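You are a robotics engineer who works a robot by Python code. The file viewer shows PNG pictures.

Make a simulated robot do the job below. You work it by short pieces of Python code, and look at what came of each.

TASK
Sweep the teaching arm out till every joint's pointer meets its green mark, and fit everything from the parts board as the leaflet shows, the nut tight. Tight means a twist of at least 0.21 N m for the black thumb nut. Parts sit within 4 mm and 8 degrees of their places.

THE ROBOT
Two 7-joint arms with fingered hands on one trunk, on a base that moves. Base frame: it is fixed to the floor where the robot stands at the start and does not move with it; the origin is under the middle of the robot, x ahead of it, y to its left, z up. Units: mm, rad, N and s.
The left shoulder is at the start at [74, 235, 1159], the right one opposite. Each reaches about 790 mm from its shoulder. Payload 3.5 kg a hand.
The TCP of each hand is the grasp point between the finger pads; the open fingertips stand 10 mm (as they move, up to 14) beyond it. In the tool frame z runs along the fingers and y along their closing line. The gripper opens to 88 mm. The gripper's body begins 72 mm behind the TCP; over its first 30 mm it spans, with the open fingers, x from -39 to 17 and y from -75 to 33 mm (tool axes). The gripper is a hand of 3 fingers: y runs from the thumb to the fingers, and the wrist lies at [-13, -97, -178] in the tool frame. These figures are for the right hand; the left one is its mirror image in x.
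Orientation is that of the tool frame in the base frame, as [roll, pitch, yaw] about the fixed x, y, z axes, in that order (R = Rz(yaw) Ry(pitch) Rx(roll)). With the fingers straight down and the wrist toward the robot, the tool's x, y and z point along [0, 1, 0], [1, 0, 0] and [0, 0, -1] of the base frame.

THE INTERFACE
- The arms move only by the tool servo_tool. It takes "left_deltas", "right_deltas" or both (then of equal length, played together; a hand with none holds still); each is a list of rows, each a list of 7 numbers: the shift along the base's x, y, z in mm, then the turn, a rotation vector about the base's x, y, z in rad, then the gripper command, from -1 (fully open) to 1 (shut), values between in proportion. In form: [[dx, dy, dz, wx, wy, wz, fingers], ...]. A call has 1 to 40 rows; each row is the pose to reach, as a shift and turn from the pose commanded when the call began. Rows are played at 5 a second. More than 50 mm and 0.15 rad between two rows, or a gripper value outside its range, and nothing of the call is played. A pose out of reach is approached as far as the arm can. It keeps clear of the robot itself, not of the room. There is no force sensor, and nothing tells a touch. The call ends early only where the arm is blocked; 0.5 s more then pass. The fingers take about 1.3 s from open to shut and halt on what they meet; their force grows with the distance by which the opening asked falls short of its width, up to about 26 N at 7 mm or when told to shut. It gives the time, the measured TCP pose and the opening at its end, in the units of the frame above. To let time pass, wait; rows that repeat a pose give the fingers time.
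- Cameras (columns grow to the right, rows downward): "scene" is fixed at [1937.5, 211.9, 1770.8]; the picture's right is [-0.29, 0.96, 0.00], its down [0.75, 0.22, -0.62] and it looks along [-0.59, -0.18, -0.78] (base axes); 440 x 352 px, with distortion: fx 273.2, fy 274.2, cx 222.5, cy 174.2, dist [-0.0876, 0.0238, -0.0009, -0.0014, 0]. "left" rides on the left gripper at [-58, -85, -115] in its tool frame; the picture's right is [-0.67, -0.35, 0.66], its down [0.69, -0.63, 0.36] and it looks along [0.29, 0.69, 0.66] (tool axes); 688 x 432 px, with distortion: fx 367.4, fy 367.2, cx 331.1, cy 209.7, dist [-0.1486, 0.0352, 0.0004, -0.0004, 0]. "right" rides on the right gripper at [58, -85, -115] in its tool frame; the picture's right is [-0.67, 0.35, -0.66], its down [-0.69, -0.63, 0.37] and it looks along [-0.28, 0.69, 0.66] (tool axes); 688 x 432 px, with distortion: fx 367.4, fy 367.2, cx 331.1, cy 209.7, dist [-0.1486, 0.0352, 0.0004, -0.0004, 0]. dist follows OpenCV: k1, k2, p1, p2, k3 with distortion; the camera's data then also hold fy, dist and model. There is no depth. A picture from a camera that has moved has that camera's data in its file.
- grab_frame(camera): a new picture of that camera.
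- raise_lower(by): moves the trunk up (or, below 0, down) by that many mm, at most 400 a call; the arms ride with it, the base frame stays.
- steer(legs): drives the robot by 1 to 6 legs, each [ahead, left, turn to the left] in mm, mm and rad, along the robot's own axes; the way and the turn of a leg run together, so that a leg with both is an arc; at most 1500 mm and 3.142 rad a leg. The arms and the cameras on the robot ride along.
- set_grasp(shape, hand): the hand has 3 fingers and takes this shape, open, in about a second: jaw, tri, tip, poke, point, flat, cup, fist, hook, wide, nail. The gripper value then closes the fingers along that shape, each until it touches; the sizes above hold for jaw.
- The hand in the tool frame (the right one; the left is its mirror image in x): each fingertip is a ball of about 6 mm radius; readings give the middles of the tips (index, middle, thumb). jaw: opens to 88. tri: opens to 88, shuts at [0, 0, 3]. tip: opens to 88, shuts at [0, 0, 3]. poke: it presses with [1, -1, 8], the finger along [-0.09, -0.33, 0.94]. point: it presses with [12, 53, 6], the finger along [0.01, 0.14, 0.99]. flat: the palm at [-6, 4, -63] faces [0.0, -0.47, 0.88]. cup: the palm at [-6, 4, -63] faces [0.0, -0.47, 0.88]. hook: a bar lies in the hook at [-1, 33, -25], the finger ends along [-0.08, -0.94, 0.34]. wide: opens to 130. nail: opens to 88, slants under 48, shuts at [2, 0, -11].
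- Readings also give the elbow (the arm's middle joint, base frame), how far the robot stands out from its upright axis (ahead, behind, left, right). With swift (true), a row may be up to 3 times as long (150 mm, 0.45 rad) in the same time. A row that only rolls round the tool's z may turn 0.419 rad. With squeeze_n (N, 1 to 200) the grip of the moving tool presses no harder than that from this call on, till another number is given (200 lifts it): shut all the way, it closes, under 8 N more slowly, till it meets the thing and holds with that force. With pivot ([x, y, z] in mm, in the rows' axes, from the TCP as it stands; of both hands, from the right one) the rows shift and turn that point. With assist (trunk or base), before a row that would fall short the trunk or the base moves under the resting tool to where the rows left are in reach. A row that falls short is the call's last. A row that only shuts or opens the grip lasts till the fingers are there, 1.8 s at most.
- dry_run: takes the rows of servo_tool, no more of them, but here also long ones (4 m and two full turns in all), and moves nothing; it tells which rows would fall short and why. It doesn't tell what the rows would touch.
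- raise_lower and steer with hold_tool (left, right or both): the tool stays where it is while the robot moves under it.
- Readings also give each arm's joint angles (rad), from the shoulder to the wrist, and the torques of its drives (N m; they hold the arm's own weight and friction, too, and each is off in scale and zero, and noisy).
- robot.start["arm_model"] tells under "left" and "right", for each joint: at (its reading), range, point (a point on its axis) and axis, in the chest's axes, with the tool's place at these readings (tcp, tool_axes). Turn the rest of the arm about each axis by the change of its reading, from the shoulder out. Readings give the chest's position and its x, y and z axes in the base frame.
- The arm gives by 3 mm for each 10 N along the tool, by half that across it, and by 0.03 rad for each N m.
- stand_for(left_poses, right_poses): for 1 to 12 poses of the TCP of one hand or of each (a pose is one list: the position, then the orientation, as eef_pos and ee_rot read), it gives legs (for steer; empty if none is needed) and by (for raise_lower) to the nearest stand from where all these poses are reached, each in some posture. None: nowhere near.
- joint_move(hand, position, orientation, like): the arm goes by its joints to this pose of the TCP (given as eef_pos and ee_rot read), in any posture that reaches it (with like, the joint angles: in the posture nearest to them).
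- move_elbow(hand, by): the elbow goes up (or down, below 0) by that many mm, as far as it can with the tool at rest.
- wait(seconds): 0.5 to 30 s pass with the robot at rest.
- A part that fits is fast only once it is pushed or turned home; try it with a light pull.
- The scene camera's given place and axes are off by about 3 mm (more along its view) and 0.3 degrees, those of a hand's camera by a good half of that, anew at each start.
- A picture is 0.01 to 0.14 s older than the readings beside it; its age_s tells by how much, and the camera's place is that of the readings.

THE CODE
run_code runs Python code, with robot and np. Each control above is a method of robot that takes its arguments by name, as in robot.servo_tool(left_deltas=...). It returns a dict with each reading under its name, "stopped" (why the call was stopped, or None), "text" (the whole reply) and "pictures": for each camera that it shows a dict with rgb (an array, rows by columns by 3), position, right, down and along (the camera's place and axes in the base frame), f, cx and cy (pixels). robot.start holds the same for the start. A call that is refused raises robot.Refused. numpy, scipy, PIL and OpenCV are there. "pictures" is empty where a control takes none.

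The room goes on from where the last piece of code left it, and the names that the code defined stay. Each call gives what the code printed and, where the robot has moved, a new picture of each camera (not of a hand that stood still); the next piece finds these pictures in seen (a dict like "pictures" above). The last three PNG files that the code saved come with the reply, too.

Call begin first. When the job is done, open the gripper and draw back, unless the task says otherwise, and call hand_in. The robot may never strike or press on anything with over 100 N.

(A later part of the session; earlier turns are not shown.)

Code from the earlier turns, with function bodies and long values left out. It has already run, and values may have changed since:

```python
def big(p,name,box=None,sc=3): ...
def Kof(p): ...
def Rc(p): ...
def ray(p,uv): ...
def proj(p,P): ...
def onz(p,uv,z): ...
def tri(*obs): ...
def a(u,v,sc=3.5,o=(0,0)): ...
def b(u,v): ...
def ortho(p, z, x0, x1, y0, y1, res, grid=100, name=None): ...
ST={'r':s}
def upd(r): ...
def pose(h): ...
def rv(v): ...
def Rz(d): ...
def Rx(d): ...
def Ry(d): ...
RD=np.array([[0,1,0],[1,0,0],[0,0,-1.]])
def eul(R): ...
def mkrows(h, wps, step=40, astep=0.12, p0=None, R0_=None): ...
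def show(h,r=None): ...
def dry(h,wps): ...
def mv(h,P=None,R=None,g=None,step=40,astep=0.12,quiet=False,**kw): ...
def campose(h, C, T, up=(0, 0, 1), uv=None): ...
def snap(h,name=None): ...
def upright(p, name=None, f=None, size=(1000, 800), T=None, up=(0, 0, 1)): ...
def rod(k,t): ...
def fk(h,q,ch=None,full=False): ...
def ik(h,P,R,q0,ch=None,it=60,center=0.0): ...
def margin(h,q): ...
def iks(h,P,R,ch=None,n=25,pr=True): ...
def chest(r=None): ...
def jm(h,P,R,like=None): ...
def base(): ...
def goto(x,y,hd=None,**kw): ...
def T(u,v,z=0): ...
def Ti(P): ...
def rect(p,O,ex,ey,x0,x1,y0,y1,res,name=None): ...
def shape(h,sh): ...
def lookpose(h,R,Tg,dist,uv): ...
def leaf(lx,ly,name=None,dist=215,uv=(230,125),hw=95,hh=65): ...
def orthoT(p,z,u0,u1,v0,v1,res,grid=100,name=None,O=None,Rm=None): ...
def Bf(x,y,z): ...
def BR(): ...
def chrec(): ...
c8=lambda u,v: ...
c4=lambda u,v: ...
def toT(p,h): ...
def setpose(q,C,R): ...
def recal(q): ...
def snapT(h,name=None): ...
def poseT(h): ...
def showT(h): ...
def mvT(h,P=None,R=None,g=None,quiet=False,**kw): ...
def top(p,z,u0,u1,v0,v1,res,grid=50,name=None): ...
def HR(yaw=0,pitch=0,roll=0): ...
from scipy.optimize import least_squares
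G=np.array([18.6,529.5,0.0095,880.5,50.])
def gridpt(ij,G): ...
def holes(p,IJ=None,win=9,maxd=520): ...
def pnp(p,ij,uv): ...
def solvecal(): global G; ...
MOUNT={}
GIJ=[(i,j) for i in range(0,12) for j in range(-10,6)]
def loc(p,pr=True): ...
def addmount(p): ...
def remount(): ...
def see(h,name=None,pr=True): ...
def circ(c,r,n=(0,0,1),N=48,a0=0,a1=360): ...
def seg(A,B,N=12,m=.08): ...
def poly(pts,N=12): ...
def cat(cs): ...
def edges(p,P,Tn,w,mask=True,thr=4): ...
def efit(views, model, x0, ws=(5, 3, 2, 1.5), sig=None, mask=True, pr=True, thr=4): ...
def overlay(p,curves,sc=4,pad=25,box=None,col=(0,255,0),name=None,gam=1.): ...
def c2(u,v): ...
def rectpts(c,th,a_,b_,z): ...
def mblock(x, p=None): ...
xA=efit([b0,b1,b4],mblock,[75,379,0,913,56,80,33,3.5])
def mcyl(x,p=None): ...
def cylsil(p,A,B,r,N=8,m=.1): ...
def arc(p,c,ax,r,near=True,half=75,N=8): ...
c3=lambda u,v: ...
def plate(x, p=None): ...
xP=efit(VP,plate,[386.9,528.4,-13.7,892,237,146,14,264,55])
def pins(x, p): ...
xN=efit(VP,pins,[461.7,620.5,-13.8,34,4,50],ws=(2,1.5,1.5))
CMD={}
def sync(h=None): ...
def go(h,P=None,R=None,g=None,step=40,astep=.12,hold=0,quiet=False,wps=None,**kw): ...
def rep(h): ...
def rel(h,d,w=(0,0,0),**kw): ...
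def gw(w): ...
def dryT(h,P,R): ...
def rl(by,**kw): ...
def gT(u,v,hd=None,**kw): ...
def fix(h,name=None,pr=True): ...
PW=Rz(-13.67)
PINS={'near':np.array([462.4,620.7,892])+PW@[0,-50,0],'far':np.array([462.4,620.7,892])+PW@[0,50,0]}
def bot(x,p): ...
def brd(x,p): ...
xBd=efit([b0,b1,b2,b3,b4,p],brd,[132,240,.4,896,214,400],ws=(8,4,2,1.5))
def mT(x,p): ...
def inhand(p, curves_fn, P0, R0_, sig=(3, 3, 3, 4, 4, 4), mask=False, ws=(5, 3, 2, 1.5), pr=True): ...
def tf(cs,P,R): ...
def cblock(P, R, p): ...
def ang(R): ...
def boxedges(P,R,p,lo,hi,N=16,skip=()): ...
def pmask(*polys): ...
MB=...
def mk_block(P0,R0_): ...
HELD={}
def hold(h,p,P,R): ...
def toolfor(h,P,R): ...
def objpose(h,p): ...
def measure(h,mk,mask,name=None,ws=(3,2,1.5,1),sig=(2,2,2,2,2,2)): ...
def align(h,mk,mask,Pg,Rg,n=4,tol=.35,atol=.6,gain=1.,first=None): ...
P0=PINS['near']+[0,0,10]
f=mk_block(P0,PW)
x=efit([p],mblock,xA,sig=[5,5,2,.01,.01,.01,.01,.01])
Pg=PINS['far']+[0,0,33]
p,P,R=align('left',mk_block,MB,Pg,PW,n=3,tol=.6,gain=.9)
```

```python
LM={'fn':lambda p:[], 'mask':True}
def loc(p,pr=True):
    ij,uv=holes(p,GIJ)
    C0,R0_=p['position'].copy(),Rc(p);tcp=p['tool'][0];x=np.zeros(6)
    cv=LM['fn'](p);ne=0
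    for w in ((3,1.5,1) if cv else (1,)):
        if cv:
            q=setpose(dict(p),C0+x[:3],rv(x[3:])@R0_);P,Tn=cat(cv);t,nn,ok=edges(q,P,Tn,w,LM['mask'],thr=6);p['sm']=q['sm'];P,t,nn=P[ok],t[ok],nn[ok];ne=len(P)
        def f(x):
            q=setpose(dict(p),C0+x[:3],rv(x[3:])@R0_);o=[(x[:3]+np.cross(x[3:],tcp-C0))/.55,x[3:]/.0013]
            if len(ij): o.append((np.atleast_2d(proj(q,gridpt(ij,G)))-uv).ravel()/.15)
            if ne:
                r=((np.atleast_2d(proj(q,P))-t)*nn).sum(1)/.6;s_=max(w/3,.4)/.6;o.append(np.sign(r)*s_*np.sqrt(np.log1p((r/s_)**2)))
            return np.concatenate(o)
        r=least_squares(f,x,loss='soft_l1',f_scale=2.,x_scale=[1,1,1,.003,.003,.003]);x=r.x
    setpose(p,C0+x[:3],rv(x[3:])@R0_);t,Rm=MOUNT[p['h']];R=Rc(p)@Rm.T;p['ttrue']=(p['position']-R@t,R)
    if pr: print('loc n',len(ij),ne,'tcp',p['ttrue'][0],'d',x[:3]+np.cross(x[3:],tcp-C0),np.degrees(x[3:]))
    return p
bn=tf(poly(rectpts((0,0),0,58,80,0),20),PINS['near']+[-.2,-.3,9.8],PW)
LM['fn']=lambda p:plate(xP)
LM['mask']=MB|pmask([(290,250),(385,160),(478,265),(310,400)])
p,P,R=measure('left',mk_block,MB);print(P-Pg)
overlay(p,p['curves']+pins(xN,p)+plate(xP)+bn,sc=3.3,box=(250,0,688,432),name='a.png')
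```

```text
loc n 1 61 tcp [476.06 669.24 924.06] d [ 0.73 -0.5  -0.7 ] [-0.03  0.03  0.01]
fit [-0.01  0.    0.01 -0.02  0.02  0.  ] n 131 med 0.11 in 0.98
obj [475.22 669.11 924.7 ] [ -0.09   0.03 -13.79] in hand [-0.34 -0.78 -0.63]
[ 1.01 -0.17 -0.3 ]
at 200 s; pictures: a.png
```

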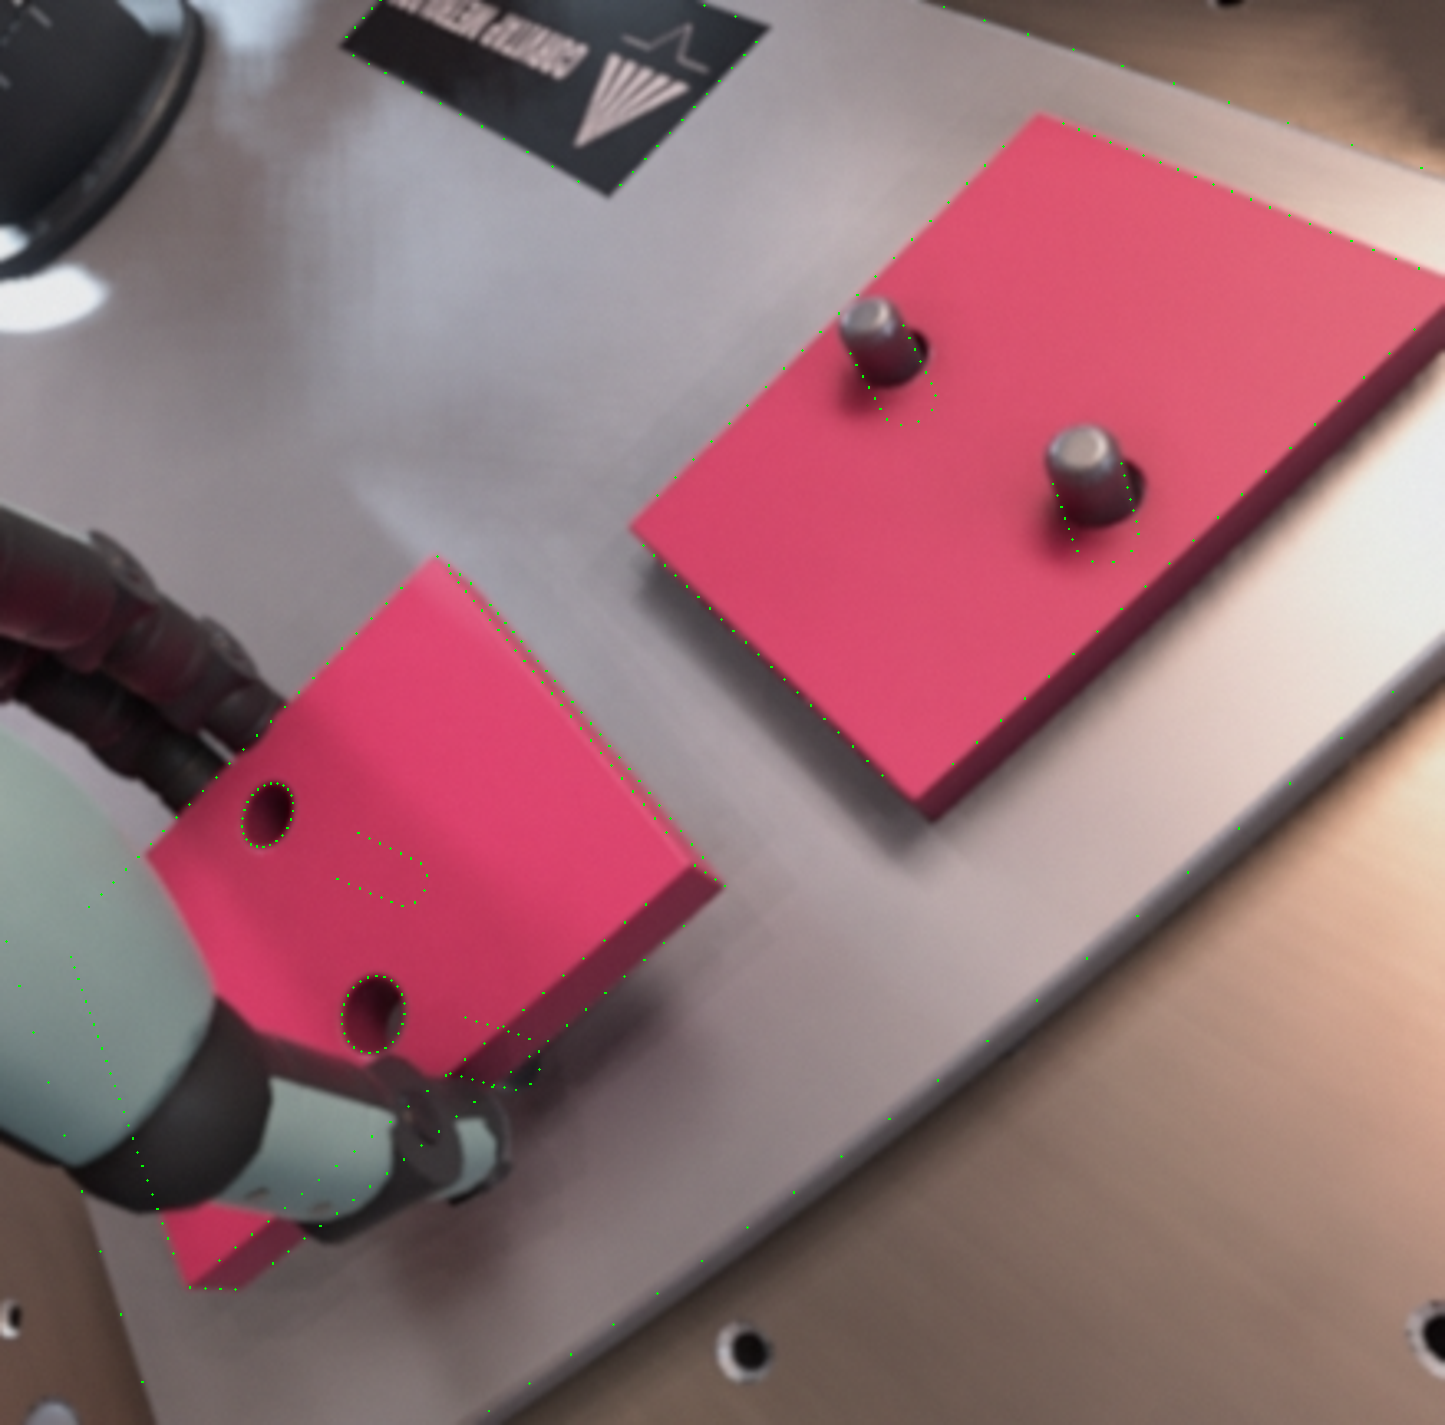

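```python
rel('left',(-.9,.2,0),hold=1,quiet=True);rel('left',(0,0,-9),step=3)
p,P,R=measure('left',mk_block,MB);d=P-PINS['far'];print(d,ang(R@PW.T))
if d[2]<26:
    rel('left',(-d[0]*.5,-d[1]*.5,-(d[2]-12.5)),step=3)
    p,P,R=measure('left',mk_block,MB);print(P-PINS['far'],ang(R@PW.T))
```

```text
l t 201.6 [474.27 669.49 915.2 ] err [-1.25  0.05  0.28] [-0.3  0.2 -0.2] w 52.7 q [ 1.41  0.78 -0.51  0.96  1.45 -1.5   0.47]
loc n 1 55 tcp [474.62 668.47 915.63] d [ 0.03 -1.47  1.09] [-0.12 -0.03 -0.02]
fit [ 0.46  0.69  0.04  1.13 -0.11 -1.01] n 134 med 0.10 in 1.00
obj [474.24 669.03 916.31] [  1.11   0.16 -14.68] in hand [ 0.44 -0.51 -0.68]
[ 0.03 -0.26 24.31] [ 1.11 -0.1  -1.01]
l t 202.8 [473.79 668.78 903.4 ] err [-1.71 -0.8   0.29] [-0.4  0.3 -0.3] w 51.0 q [ 1.39  0.78 -0.51  0.96  1.44 -1.48  0.46]
loc n 1 46 tcp [474.94 668.98 903.93] d [ 0.3  -0.62  0.71] [-0.01 -0.03 -0.09]
fit [-0.27 -0.7   0.23 -0.46  0.35  1.23] n 129 med 0.11 in 0.89
obj [474.29 668.84 904.84] [  0.5    0.38 -13.57] in hand [-0.31 -0.6  -0.9 ]
[ 0.07 -0.45 12.84] [0.58 0.25 0.1 ]
at 203 s; pictures: scene, left
```

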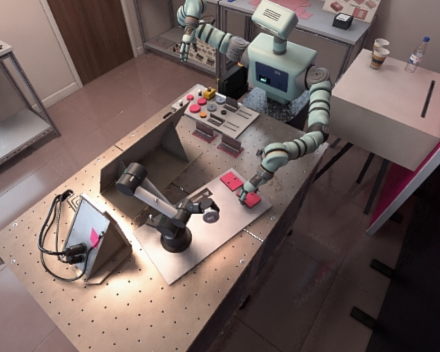

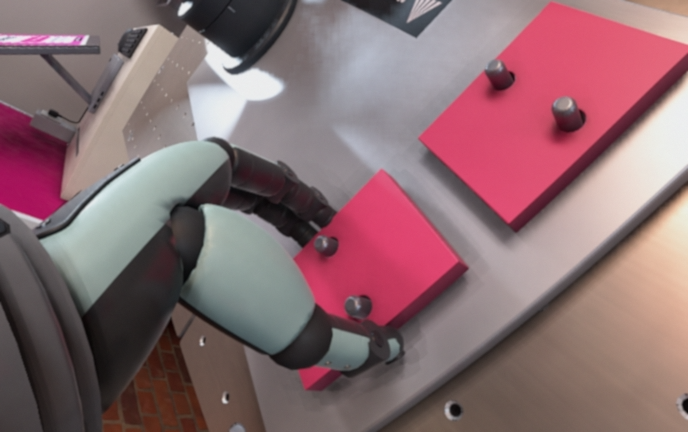

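```python
go('left',g=gw(76),hold=2,quiet=True);rel('left',(0,0,45),step=15,quiet=True)
LM['mask']=True
p=fix('left');P0=PINS['far']+[0,0,10];f=mk_block(P0,PW);P,R=inhand(p,f,P0,PW,mask=True,ws=(3,2,1.5,1));print(P-PINS['far'],ang(R@PW.T))
overlay(p,f(P,R,p),sc=4,name='a.png')
go('left',(330,520,1020),HR(0),gw(40))
LM['fn']=lambda p:brd(xBd,p)
go('left',(195.4,298,1000),HR(.4));go('left',(195.4,298,950),HR(.4),step=20)
p=fix('left')
def mk_T(H):
    def mk(P0,R0_): # origin: flange top centre
        def f(P,R,p):
            o=boxedges(P0,R0_,p,(-2.5,-36,3),(2.5,36,H),24,skip=[(1,0,0),(1,1,0),(0,0,0),(0,1,0)])
            c=R0_.T@(p['position']-P0)
            fl=boxedges(P0,R0_,p,(-27,-36,-5),(27,36,0),24)+[circ((sg*17,0,0),4.55,N=24) for sg in(1,-1)]
            for Pp,Tn in fl:
                t=(0-Pp[:,0])/(c[0]-Pp[:,0]);X=Pp+t[:,None]*(c-Pp)
                hid=(t>0)&(t<1)&(np.abs(X[:,1])<39)&(X[:,2]<H+4)|(np.abs(Pp[:,0])<6)
                if (~hid).any(): o.append((Pp[~hid],Tn[~hid]))
            return tf(o,P,R)
        return f
    return mk
mkS=mk_T(25.8);mkL=mk_T(48)
P0=np.array([195.4,298,900.2]);f=mkS(P0,Rz(.4));P,R=inhand(p,f,P0,Rz(.4),mask=True,ws=(3,2,1.5,1));print(P,ang(R))
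overlay(p,f(P,R,p),sc=5,name='b.png')
```

```text
loc n 1 88 tcp [474.23 668.44 948.51] d [-0.15 -1.01  1.06] [-0.02  0.04 -0.04]
fit [-0.16 -0.34 -0.32  0.16 -0.4  -0.01] n 151 med 0.10 in 0.92
[-0.16 -0.34  9.68] [ 0.16 -0.4  -0.01]
l t 207.2 [ 327.34  521.67 1021.2 ] err [-2.66  1.67  1.2 ] [ 0.3 -0.1  0.1] w 40.7 q [ 1.6   0.89 -0.76  1.77  1.77 -2.15  1.78]
l t 209.3 [196.39 301.68 999.7 ] err [ 0.99  3.68 -0.3 ] [0.2 0.3 0.2] w 39.2 q [ 2.02  0.41 -1.16  1.76  1.99 -2.26  2.53]
l t 210.5 [196.36 298.9  950.7 ] err [0.96 0.9  0.7 ] [0.2 0.3 0.2] w 39.2 q [ 1.91  0.38 -1.2   1.79  1.85 -2.23  2.54]
loc n 6 34 tcp [195.21 298.86 950.68] d [-1.25  0.36 -0.6 ] [-0.03 -0.01 -0.05]
fit [ 0.21 -0.09 -0.46 -0.14  0.2  -0.02] n 183 med 0.18 in 0.91
[195.61 297.91 899.74] [-0.14  0.2   0.38]
at 210 s; pictures: scene, left, a.png, b.png
```

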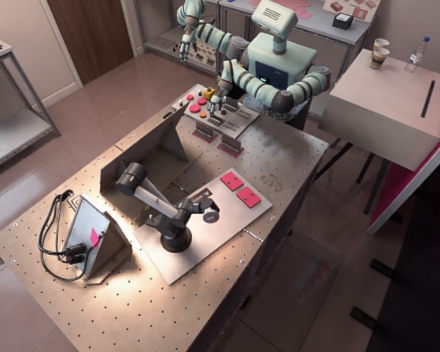

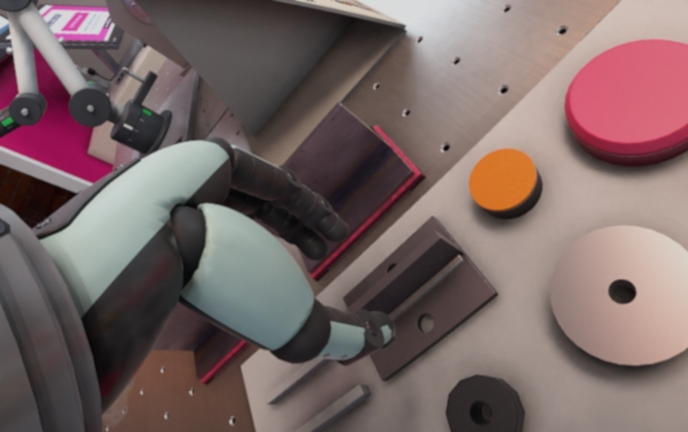

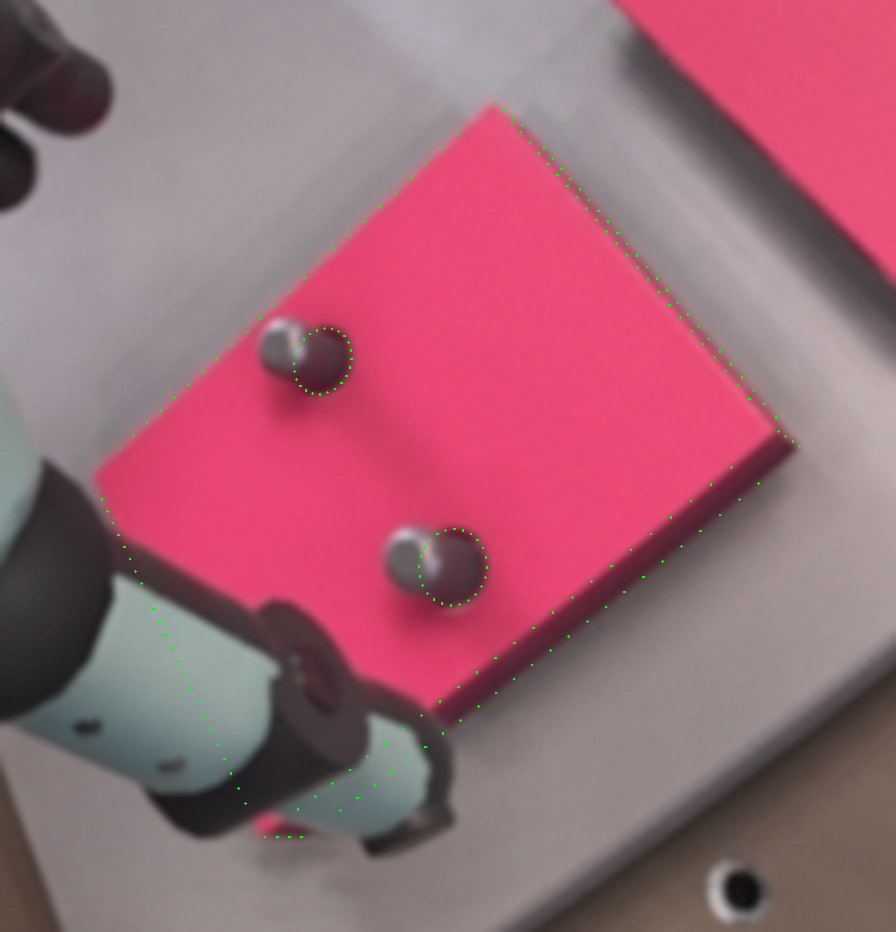

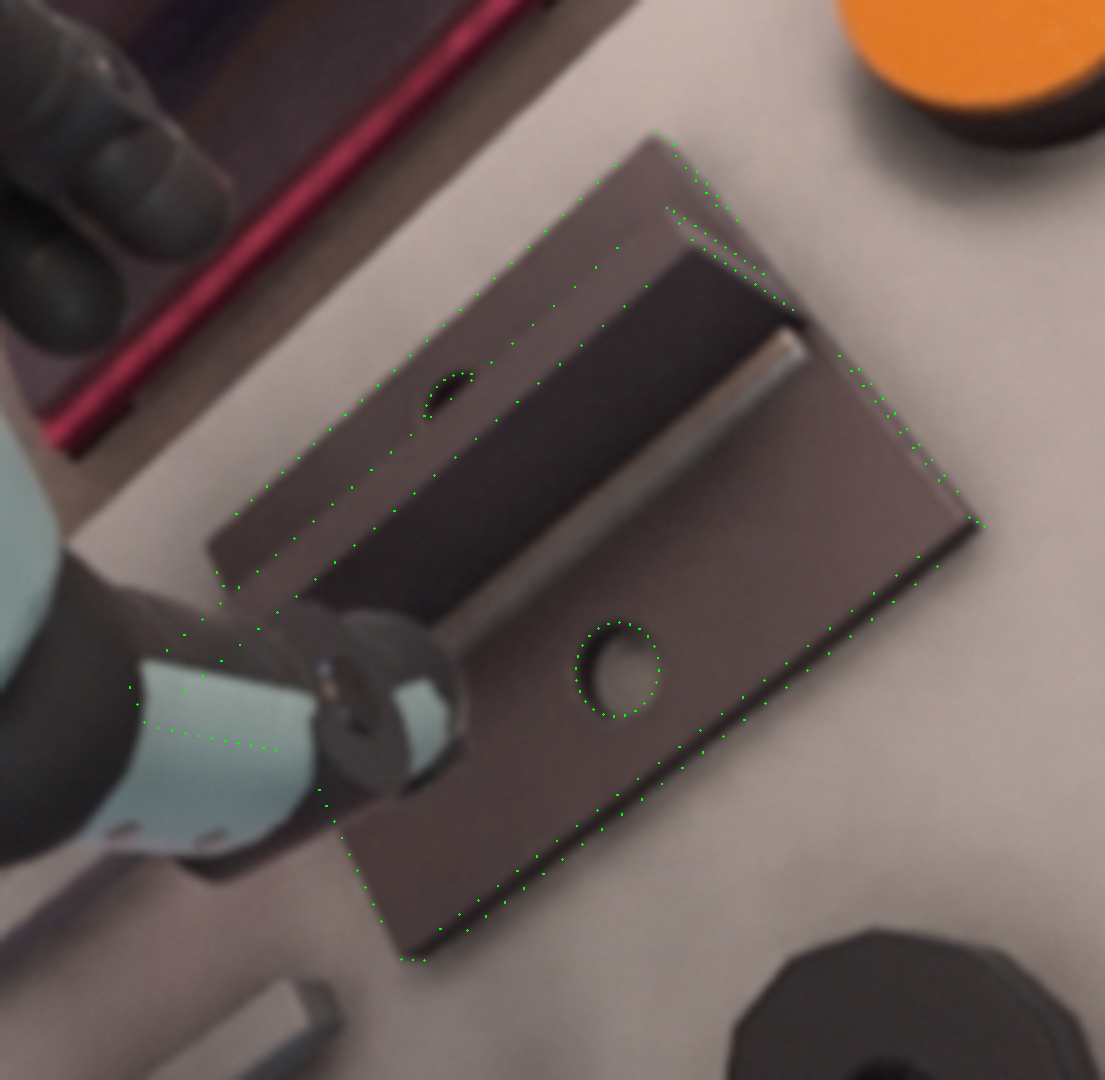

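```python
go('left',(195.5,298,919.5),HR(.4),gw(22),step=10,hold=1)
go('left',g=gw(10),hold=1);go('left',g=1,squeeze_n=26);print(ST['r']['left_fingertips'])
rel('left',(0,0,45),step=8)
p=fix('left');big(p,'a.png',(250,100,550,432),4)
```

```text
l t 212.4 [195.76 296.22 918.8 ] err [ 0.26 -1.78 -0.7 ] [-0.1  0.1 -0.2] w 21.9 q [ 1.83  0.35 -1.22  1.8   1.75 -2.22  2.54]
l t 213.3 [196.37 296.02 919.2 ] err [ 0.87 -1.98 -0.3 ] [-0.1  0.1 -0.2] w 8.7 q [ 1.83  0.35 -1.22  1.8   1.75 -2.22  2.54]
l t 214.2 [196.37 296.02 918.6 ] err [ 0.87 -1.98 -0.9 ] [-0.1  0.1 -0.2] w 0.0 q [ 1.83  0.35 -1.22  1.8   1.75 -2.22  2.54]
[[-4.6, 6.4, 3.0], [9.0, 5.8, 3.2], [0.1, -5.2, 2.0]]
l t 215.8 [196.37 298.58 962.8 ] err [ 0.87  0.58 -1.7 ] [-0.1  0.1 -0.2] w 0.0 q [ 1.94  0.39 -1.18  1.79  1.88 -2.23  2.52]
loc n 7 27 tcp [196.48 298.39 964.46] d [-0.21 -0.3   0.02] [-0.01 -0.08 -0.04]
at 216 s; pictures: scene, left, a.png
```

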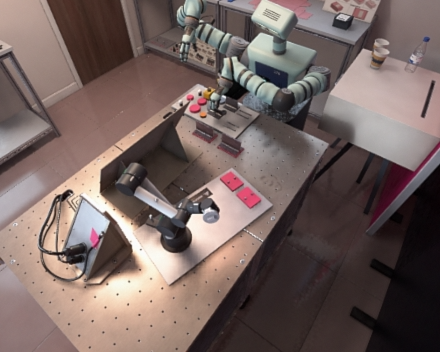

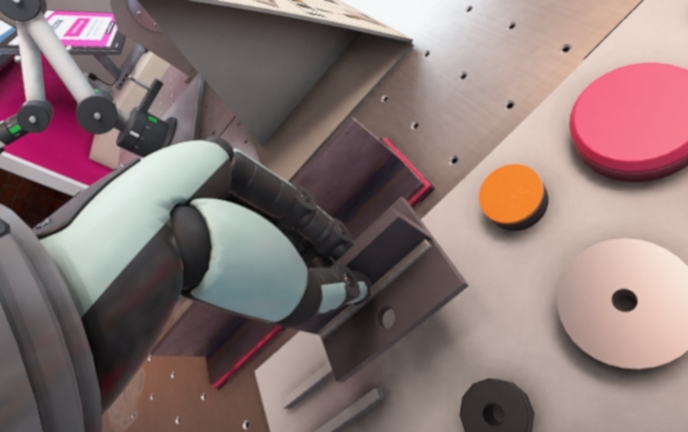

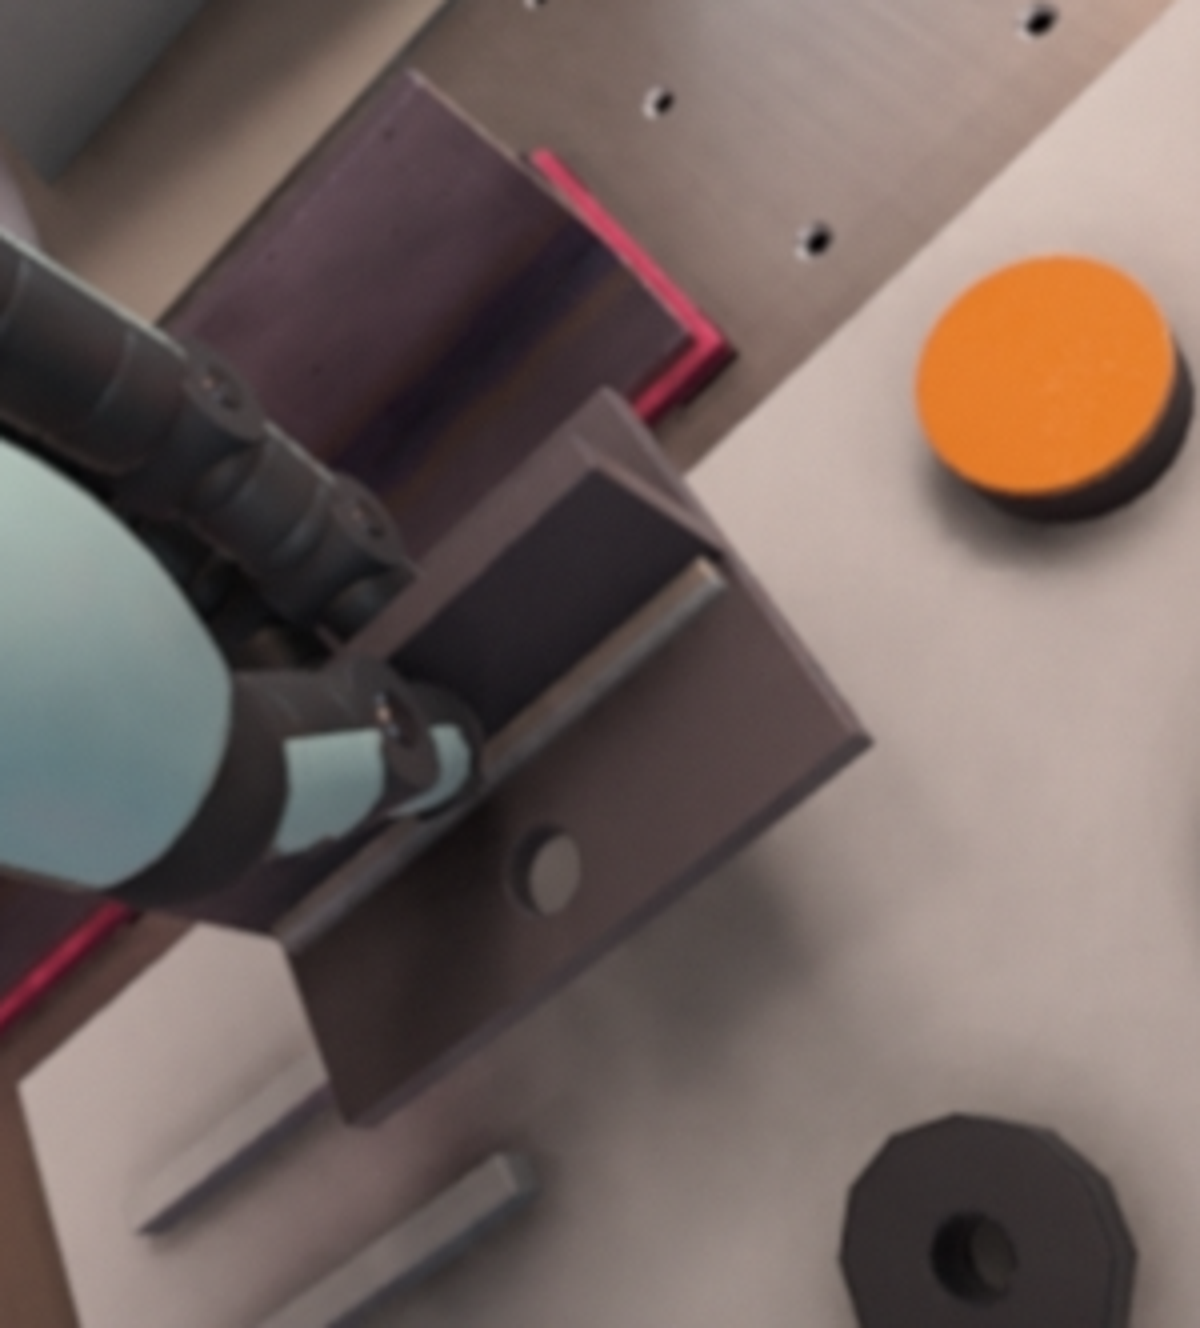

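```python
MT=pmask([(0,130),(230,135),(310,188),(345,222),(358,243),(345,262),(368,272),(375,292),(366,306),(310,330),(280,332),(180,300),(100,432),(0,432)])
def mk_T(H,th=4.5):
    def mk(P0,R0_):
        def f(P,R,p):
            o=boxedges(P0,R0_,p,(-2.5,-36,3),(2.5,36,H),24,skip=[(1,0,0),(1,1,0),(0,0,0),(0,1,0)])
            c=R0_.T@(p['position']-P0)
            fl=boxedges(P0,R0_,p,(-27,-36,-th),(27,36,0),24)+[circ((sg*17,0,0),4.55,N=24) for sg in(1,-1)]
            for Pp,Tn in fl:
                t=(0-Pp[:,0])/(c[0]-Pp[:,0]);X=Pp+t[:,None]*(c-Pp)
                hid=(t>0)&(t<1)&(np.abs(X[:,1])<39)&(X[:,2]<H+4)|(np.abs(Pp[:,0])<6)
                if (~hid).any(): o.append((Pp[~hid],Tn[~hid]))
            return tf(o,P,R)
        return f
    return mk
Pt,Rt=p['ttrue']
for th in (4,5):
    P0=Pt+[0,1,-19];f=mk_T(26,th)(P0,Rt@RD.T);P,R=inhand(p,f,P0,Rt@RD.T,mask=MT,ws=(8,5,3,2,1.5,1));print(th,Rt.T@(P-Pt),ang(R))
    overlay(p,f(P,R,p),sc=5,name='%s.png'%'ab'[th-4],gam=.7)
```

```text
fit [-0.56 -0.07  0.46 -0.91  1.45 -1.4 ] n 146 med 0.20 in 0.86
4 [ 0.94 -0.53 18.54] [-0.95  1.53 -1.31]
fit [-0.04  0.19 -0.05 -0.56  1.3  -1.38] n 153 med 0.15 in 0.86
5 [ 1.2  -0.01 19.05] [-0.6   1.38 -1.28]
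at 216 s; pictures: a.png, b.png
```

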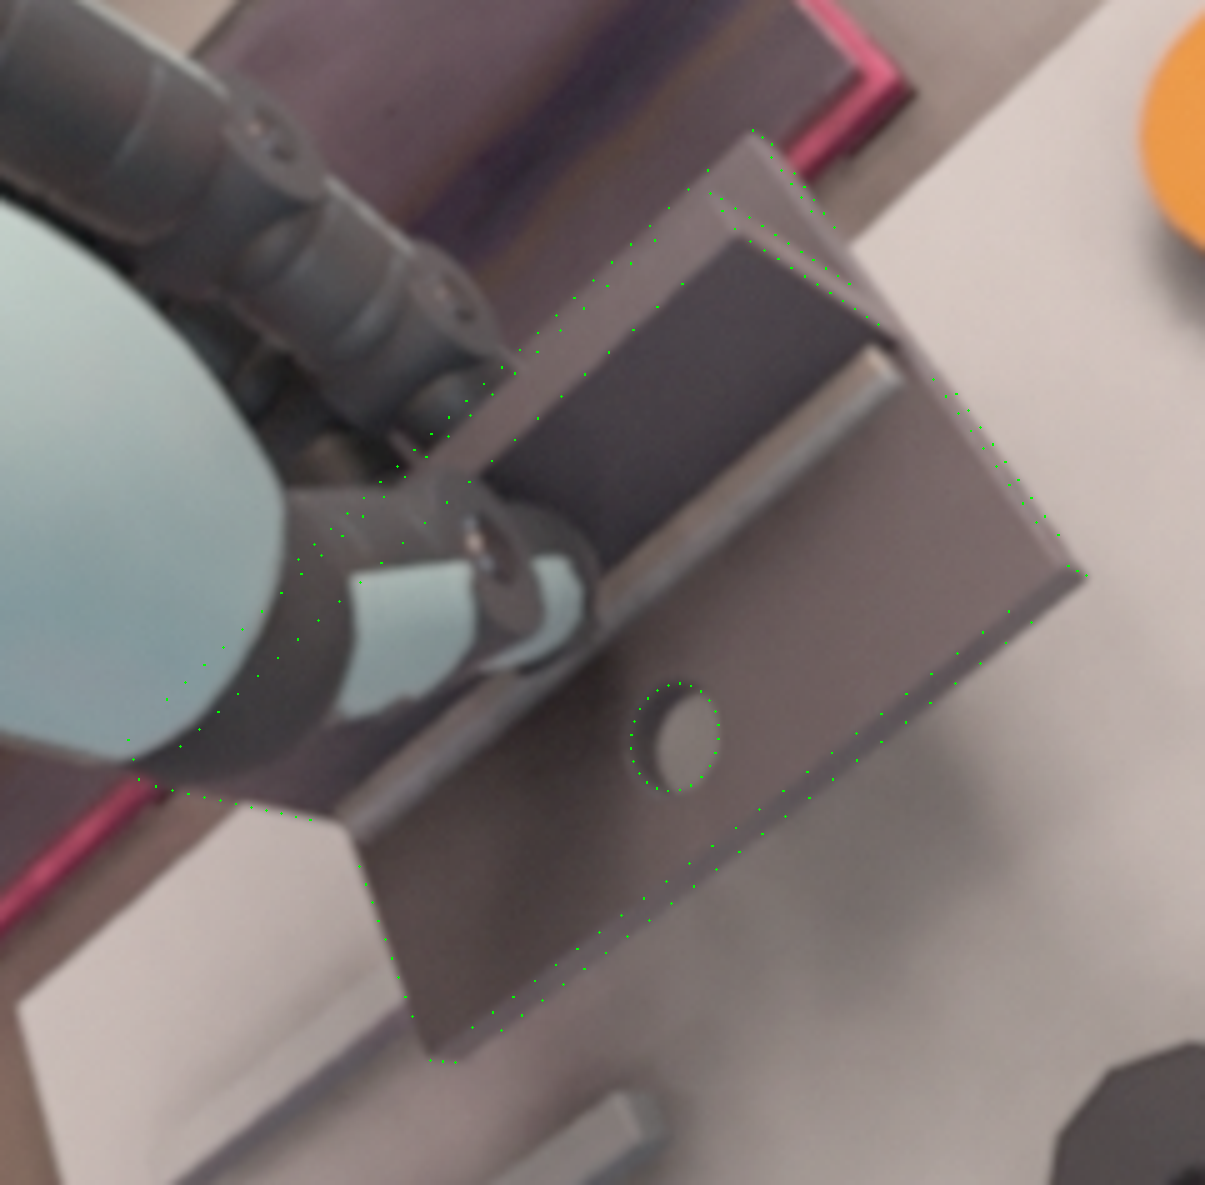

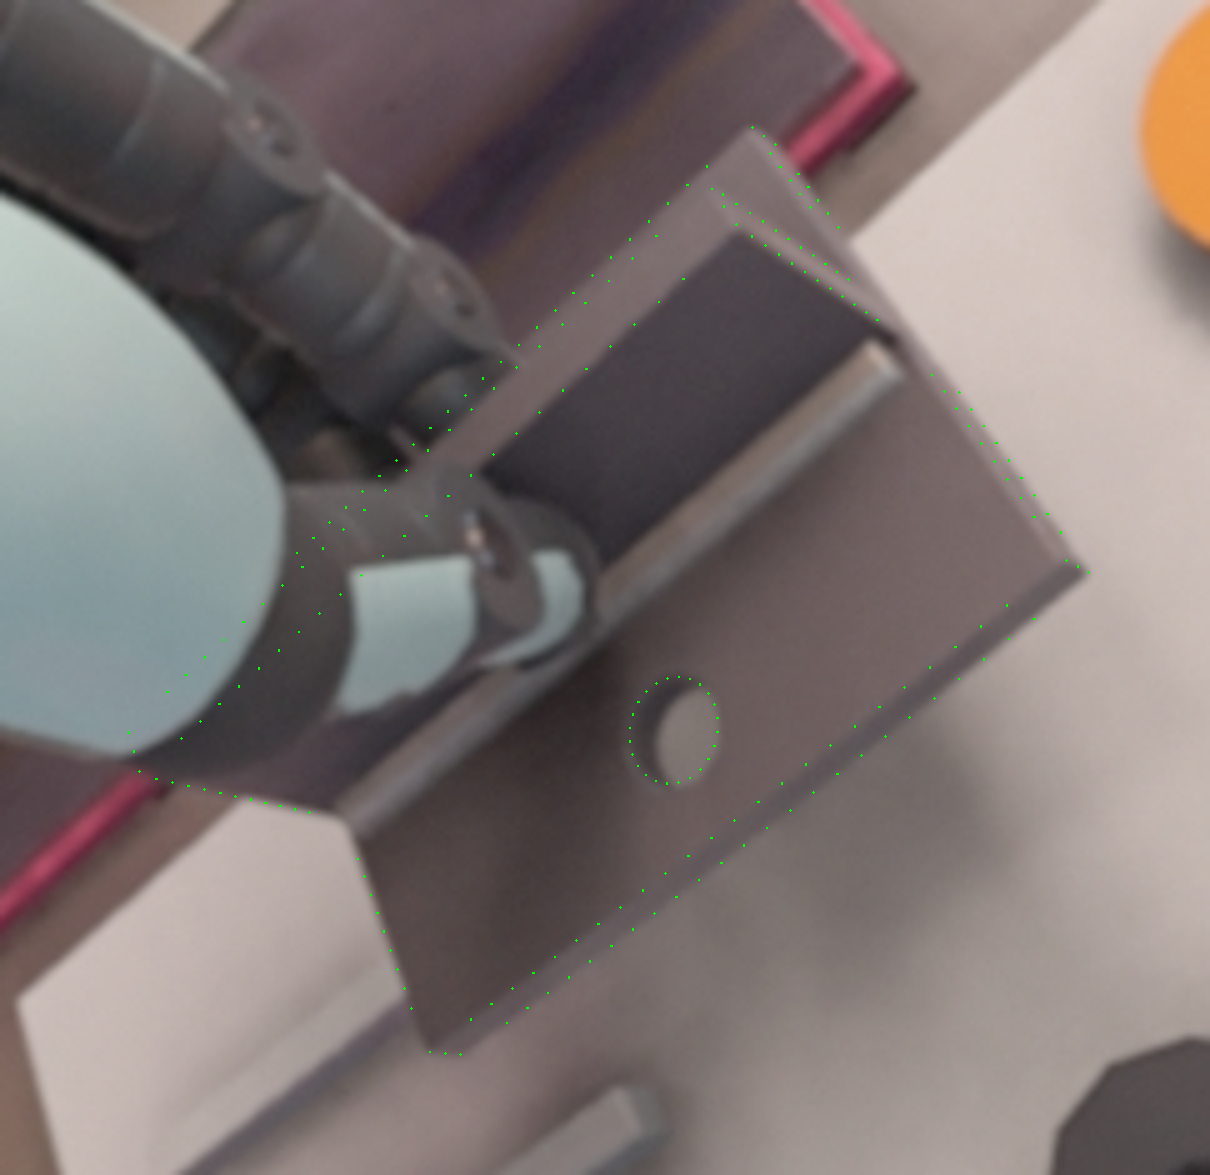

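```python
mkS=mk_T(26,4);mkL=mk_T(48,4)
f=mkS(P0,Rt@RD.T);P,R=inhand(p,f,P0,Rt@RD.T,mask=MT,ws=(8,5,3,2,1.5,1));hold('left',p,P,R)
rel('left',(0,0,55))
LM['fn']=lambda p:plate(xP);LM['mask']=MT|pmask([(290,290),(400,190),(475,285),(335,390)])
Pg=PINS['near']+[0,0,28]
go('left',*toolfor('left',Pg+[0,0,80],PW));go('left',*toolfor('left',Pg+[0,0,8],PW),step=25)
p,P,R=align('left',mkS,MT,Pg,PW,n=4,tol=.55,atol=.8,gain=.85)
overlay(p,p['curves']+pins(xN,p),sc=5,box=(280,170,540,420),name='a.png',gam=.7)
```

```text
fit [-0.56 -0.07  0.46 -0.91  1.45 -1.4 ] n 146 med 0.20 in 0.86
l t 216.7 [ 196.78  300.33 1017.8 ] err [ 0.3   1.94 -1.66] [-0.   0.   0.1] w 0.0 q [ 2.04  0.42 -1.13  1.74  2.01 -2.27  2.5 ]
l t 219.1 [ 454.76  574.33 1021.4 ] err [4.38 3.42 2.87] [-0.3 -0.   0.1] w 0.0 q [ 1.61  0.73 -0.58  1.13  1.49 -1.77  0.88]
l t 220.2 [451.38 572.53 946.6 ] err [1.   1.63 0.07] [-0.  -0.1  0.2] w 0.0 q [ 1.45  0.73 -0.6   1.24  1.38 -1.64  0.88]
loc n 8 109 tcp [450.78 572.39 947.18] d [ 1.12 -0.26  0.5 ] [-0.1   0.05 -0.  ]
fit [ 0.05 -0.27 -0.13  0.11  1.01  1.71] n 147 med 0.25 in 0.71
obj [451.08 573.31 928.52] [ -0.17   0.85 -11.83] in hand [ 0.69 -0.43 18.67]
 off [0.5  1.19 8.52] [0.03 0.86 1.84]
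loc n 8 108 tcp [449.54 570.47 939.9 ] d [-0.38 -0.08  0.34] [-0.07  0.04 -0.04]
fit [ 0.12  0.1  -0.66  0.51  1.12  0.15] n 137 med 0.26 in 0.69
obj [450.18 571.45 920.58] [  0.12   1.45 -13.17] in hand [ 0.81 -0.36 19.34]
 off [-0.4  -0.67  0.58] [0.46 1.38 0.5 ]
loc n 8 108 tcp [450.24 571.07 938.75] d [-0.14 -1.07  0.47] [-0.17  0.08  0.01]
fit [-0.07 -0.02  0.19  0.03 -0.14  0.01] n 135 med 0.36 in 0.73
obj [451.26 571.98 919.64] [  0.36  -0.   -13.68] in hand [ 0.77 -0.41 19.14]
 off [ 0.68 -0.13 -0.36] [ 0.35 -0.09 -0.01]
loc n 8 108 tcp [449.54 569.98 939.12] d [ 1.71 -1.15  0.94] [-0.14  0.06 -0.  ]
fit [ 0.11 -0.02 -0.36 -0.27  0.14 -0.05] n 138 med 0.27 in 0.68
obj [450.62 570.66 919.64] [ -0.6    0.08 -13.72] in hand [ 0.78 -0.32 19.5 ]
 off [ 0.04 -1.46 -0.36] [-0.57  0.22 -0.05]
loc n 8 108 tcp [449.46 571.54 939.33] d [ 1.03 -1.69 -0.03] [-0.07  0.05 -0.1 ]
fit [-0.08  0.06  0.04  0.37  0.3  -0.01] n 134 med 0.28 in 0.71
obj [450.56 572.38 919.9 ] [  0.07   0.24 -13.71] in hand [ 0.82 -0.41 19.45]
 off [-0.02  0.26 -0.1 ] [ 0.12  0.22 -0.04]
at 223 s; pictures: scene, left, a.png
```

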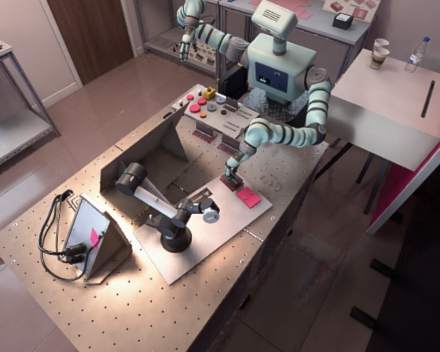

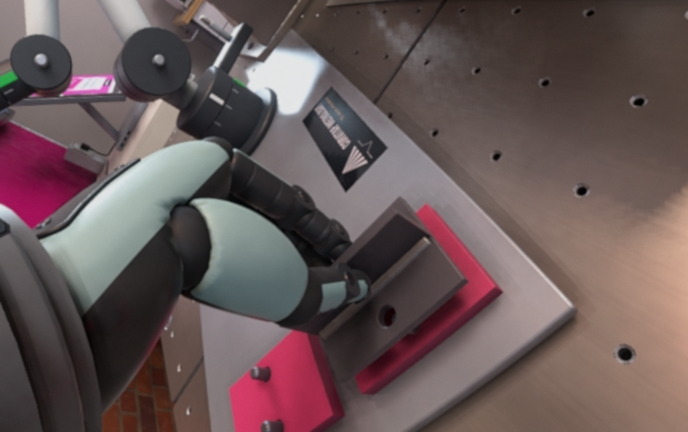

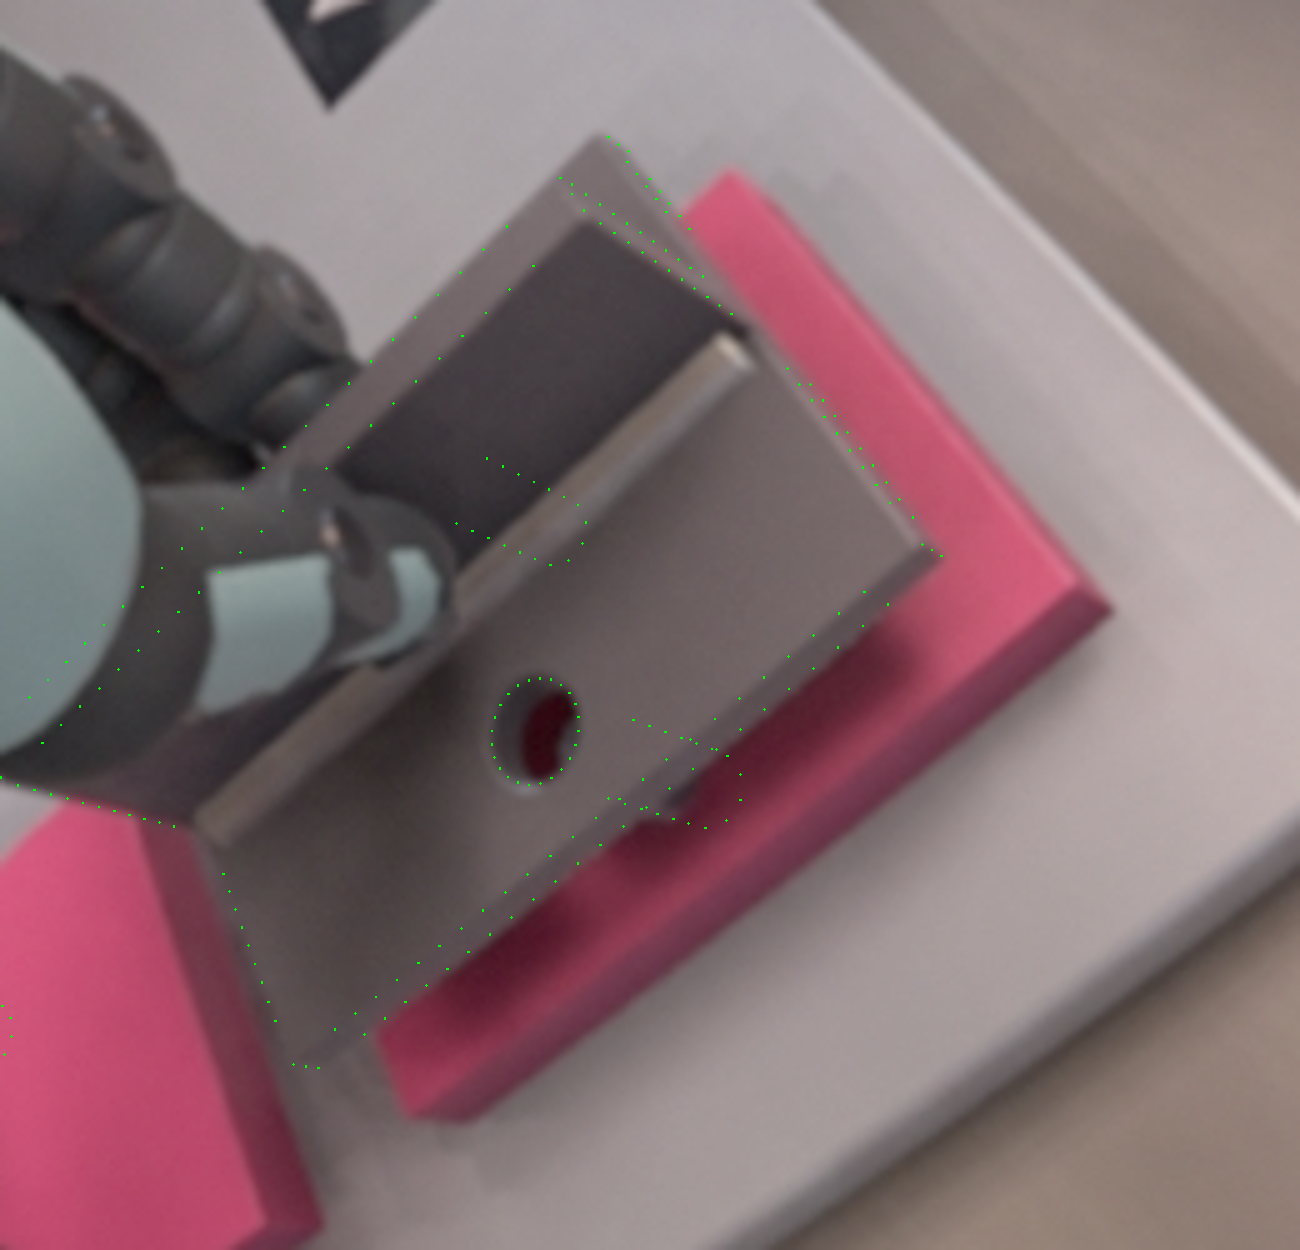

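```python
rel('left',(0,0,-9),step=3)
p,P,R=measure('left',mkS,MT);d=P-PINS['near'];print(d,ang(R@PW.T))
overlay(p,p['curves']+pins(xN,p),sc=5,box=(280,170,540,420),name='a.png',gam=.7)
```

```text
l t 224.0 [447.64 569.96 929.9 ] err [-1.35 -1.94 -0.48] [-0.3 -0.2  0.1] w 0.0 q [ 1.39  0.74 -0.6   1.29  1.33 -1.56  0.84]
loc n 7 108 tcp [449.5  570.26 929.74] d [1.46 0.23 0.43] [-0.13  0.05 -0.04]
fit [-0.    0.47 -0.94  1.68  1.69  0.15] n 144 med 0.26 in 0.80
obj [450.6  571.57 909.37] [  1.29   2.27 -13.55] in hand [ 1.27 -0.59 20.39]
[ 0.02 -0.54 17.37] [1.79 1.9  0.12]
at 224 s; pictures: scene, left, a.png
```

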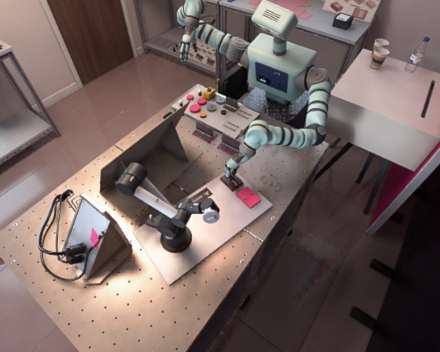

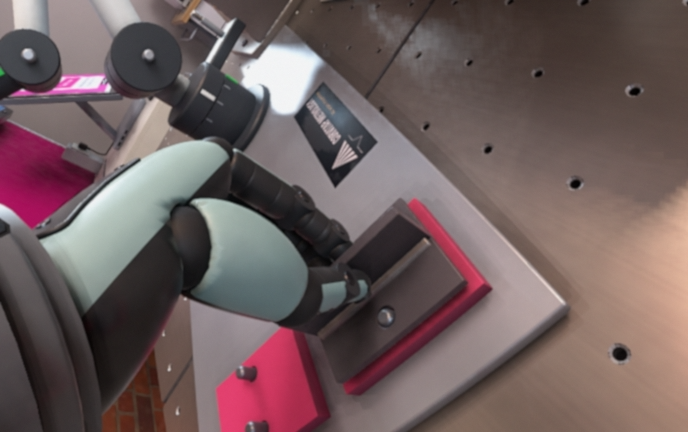

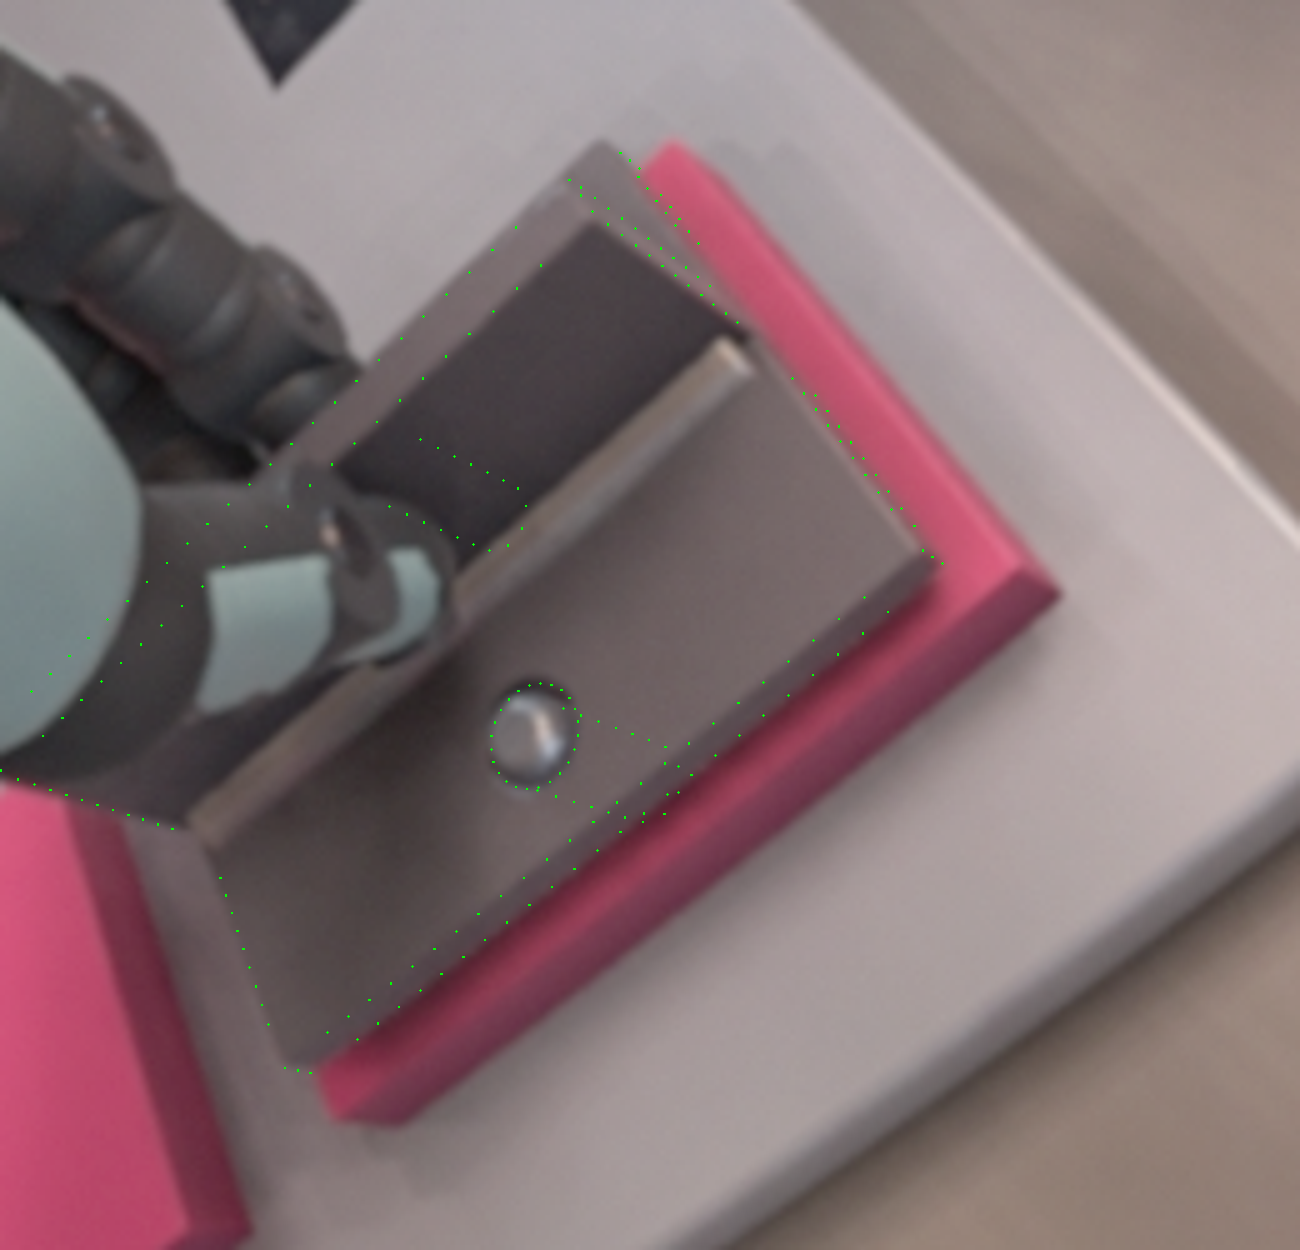

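```python
rel('left',(0,0,-6),step=2);p=see('left')
go('left',g=gw(30),hold=3,quiet=True);rel('left',(0,0,45),step=15,quiet=True)
LM['mask']=MB
p=fix('left');P0=PINS['near']+[0,0,14];f=mkS(P0,PW);P,R=inhand(p,f,P0,PW,mask=MB,ws=(3,2,1.5,1));print(P-PINS['near'],ang(R@PW.T))
overlay(p,f(P,R,p),sc=5,name='a.png',gam=.7)
```

```text
l t 224.9 [448.29 572.23 925.5 ] err [-0.7   0.33  1.12] [-0.3 -0.2  0.1] w 0.0 q [ 1.38  0.74 -0.6   1.29  1.32 -1.55  0.84]
loc n 7 106 tcp [449.24 570.78 925.27] d [-0.25 -1.32  0.25] [-0.12  0.09 -0.  ]
loc n 11 106 tcp [448.3 570.1 969.3] d [ 0.93 -0.58  0.67] [-0.08  0.01 -0.01]
fit [-0.89 -0.78  1.17 -0.92  0.45 -0.31] n 184 med 0.20 in 0.83
[-0.89 -0.78 15.17] [-0.92  0.45 -0.31]
at 228 s; pictures: scene, left, a.png
```

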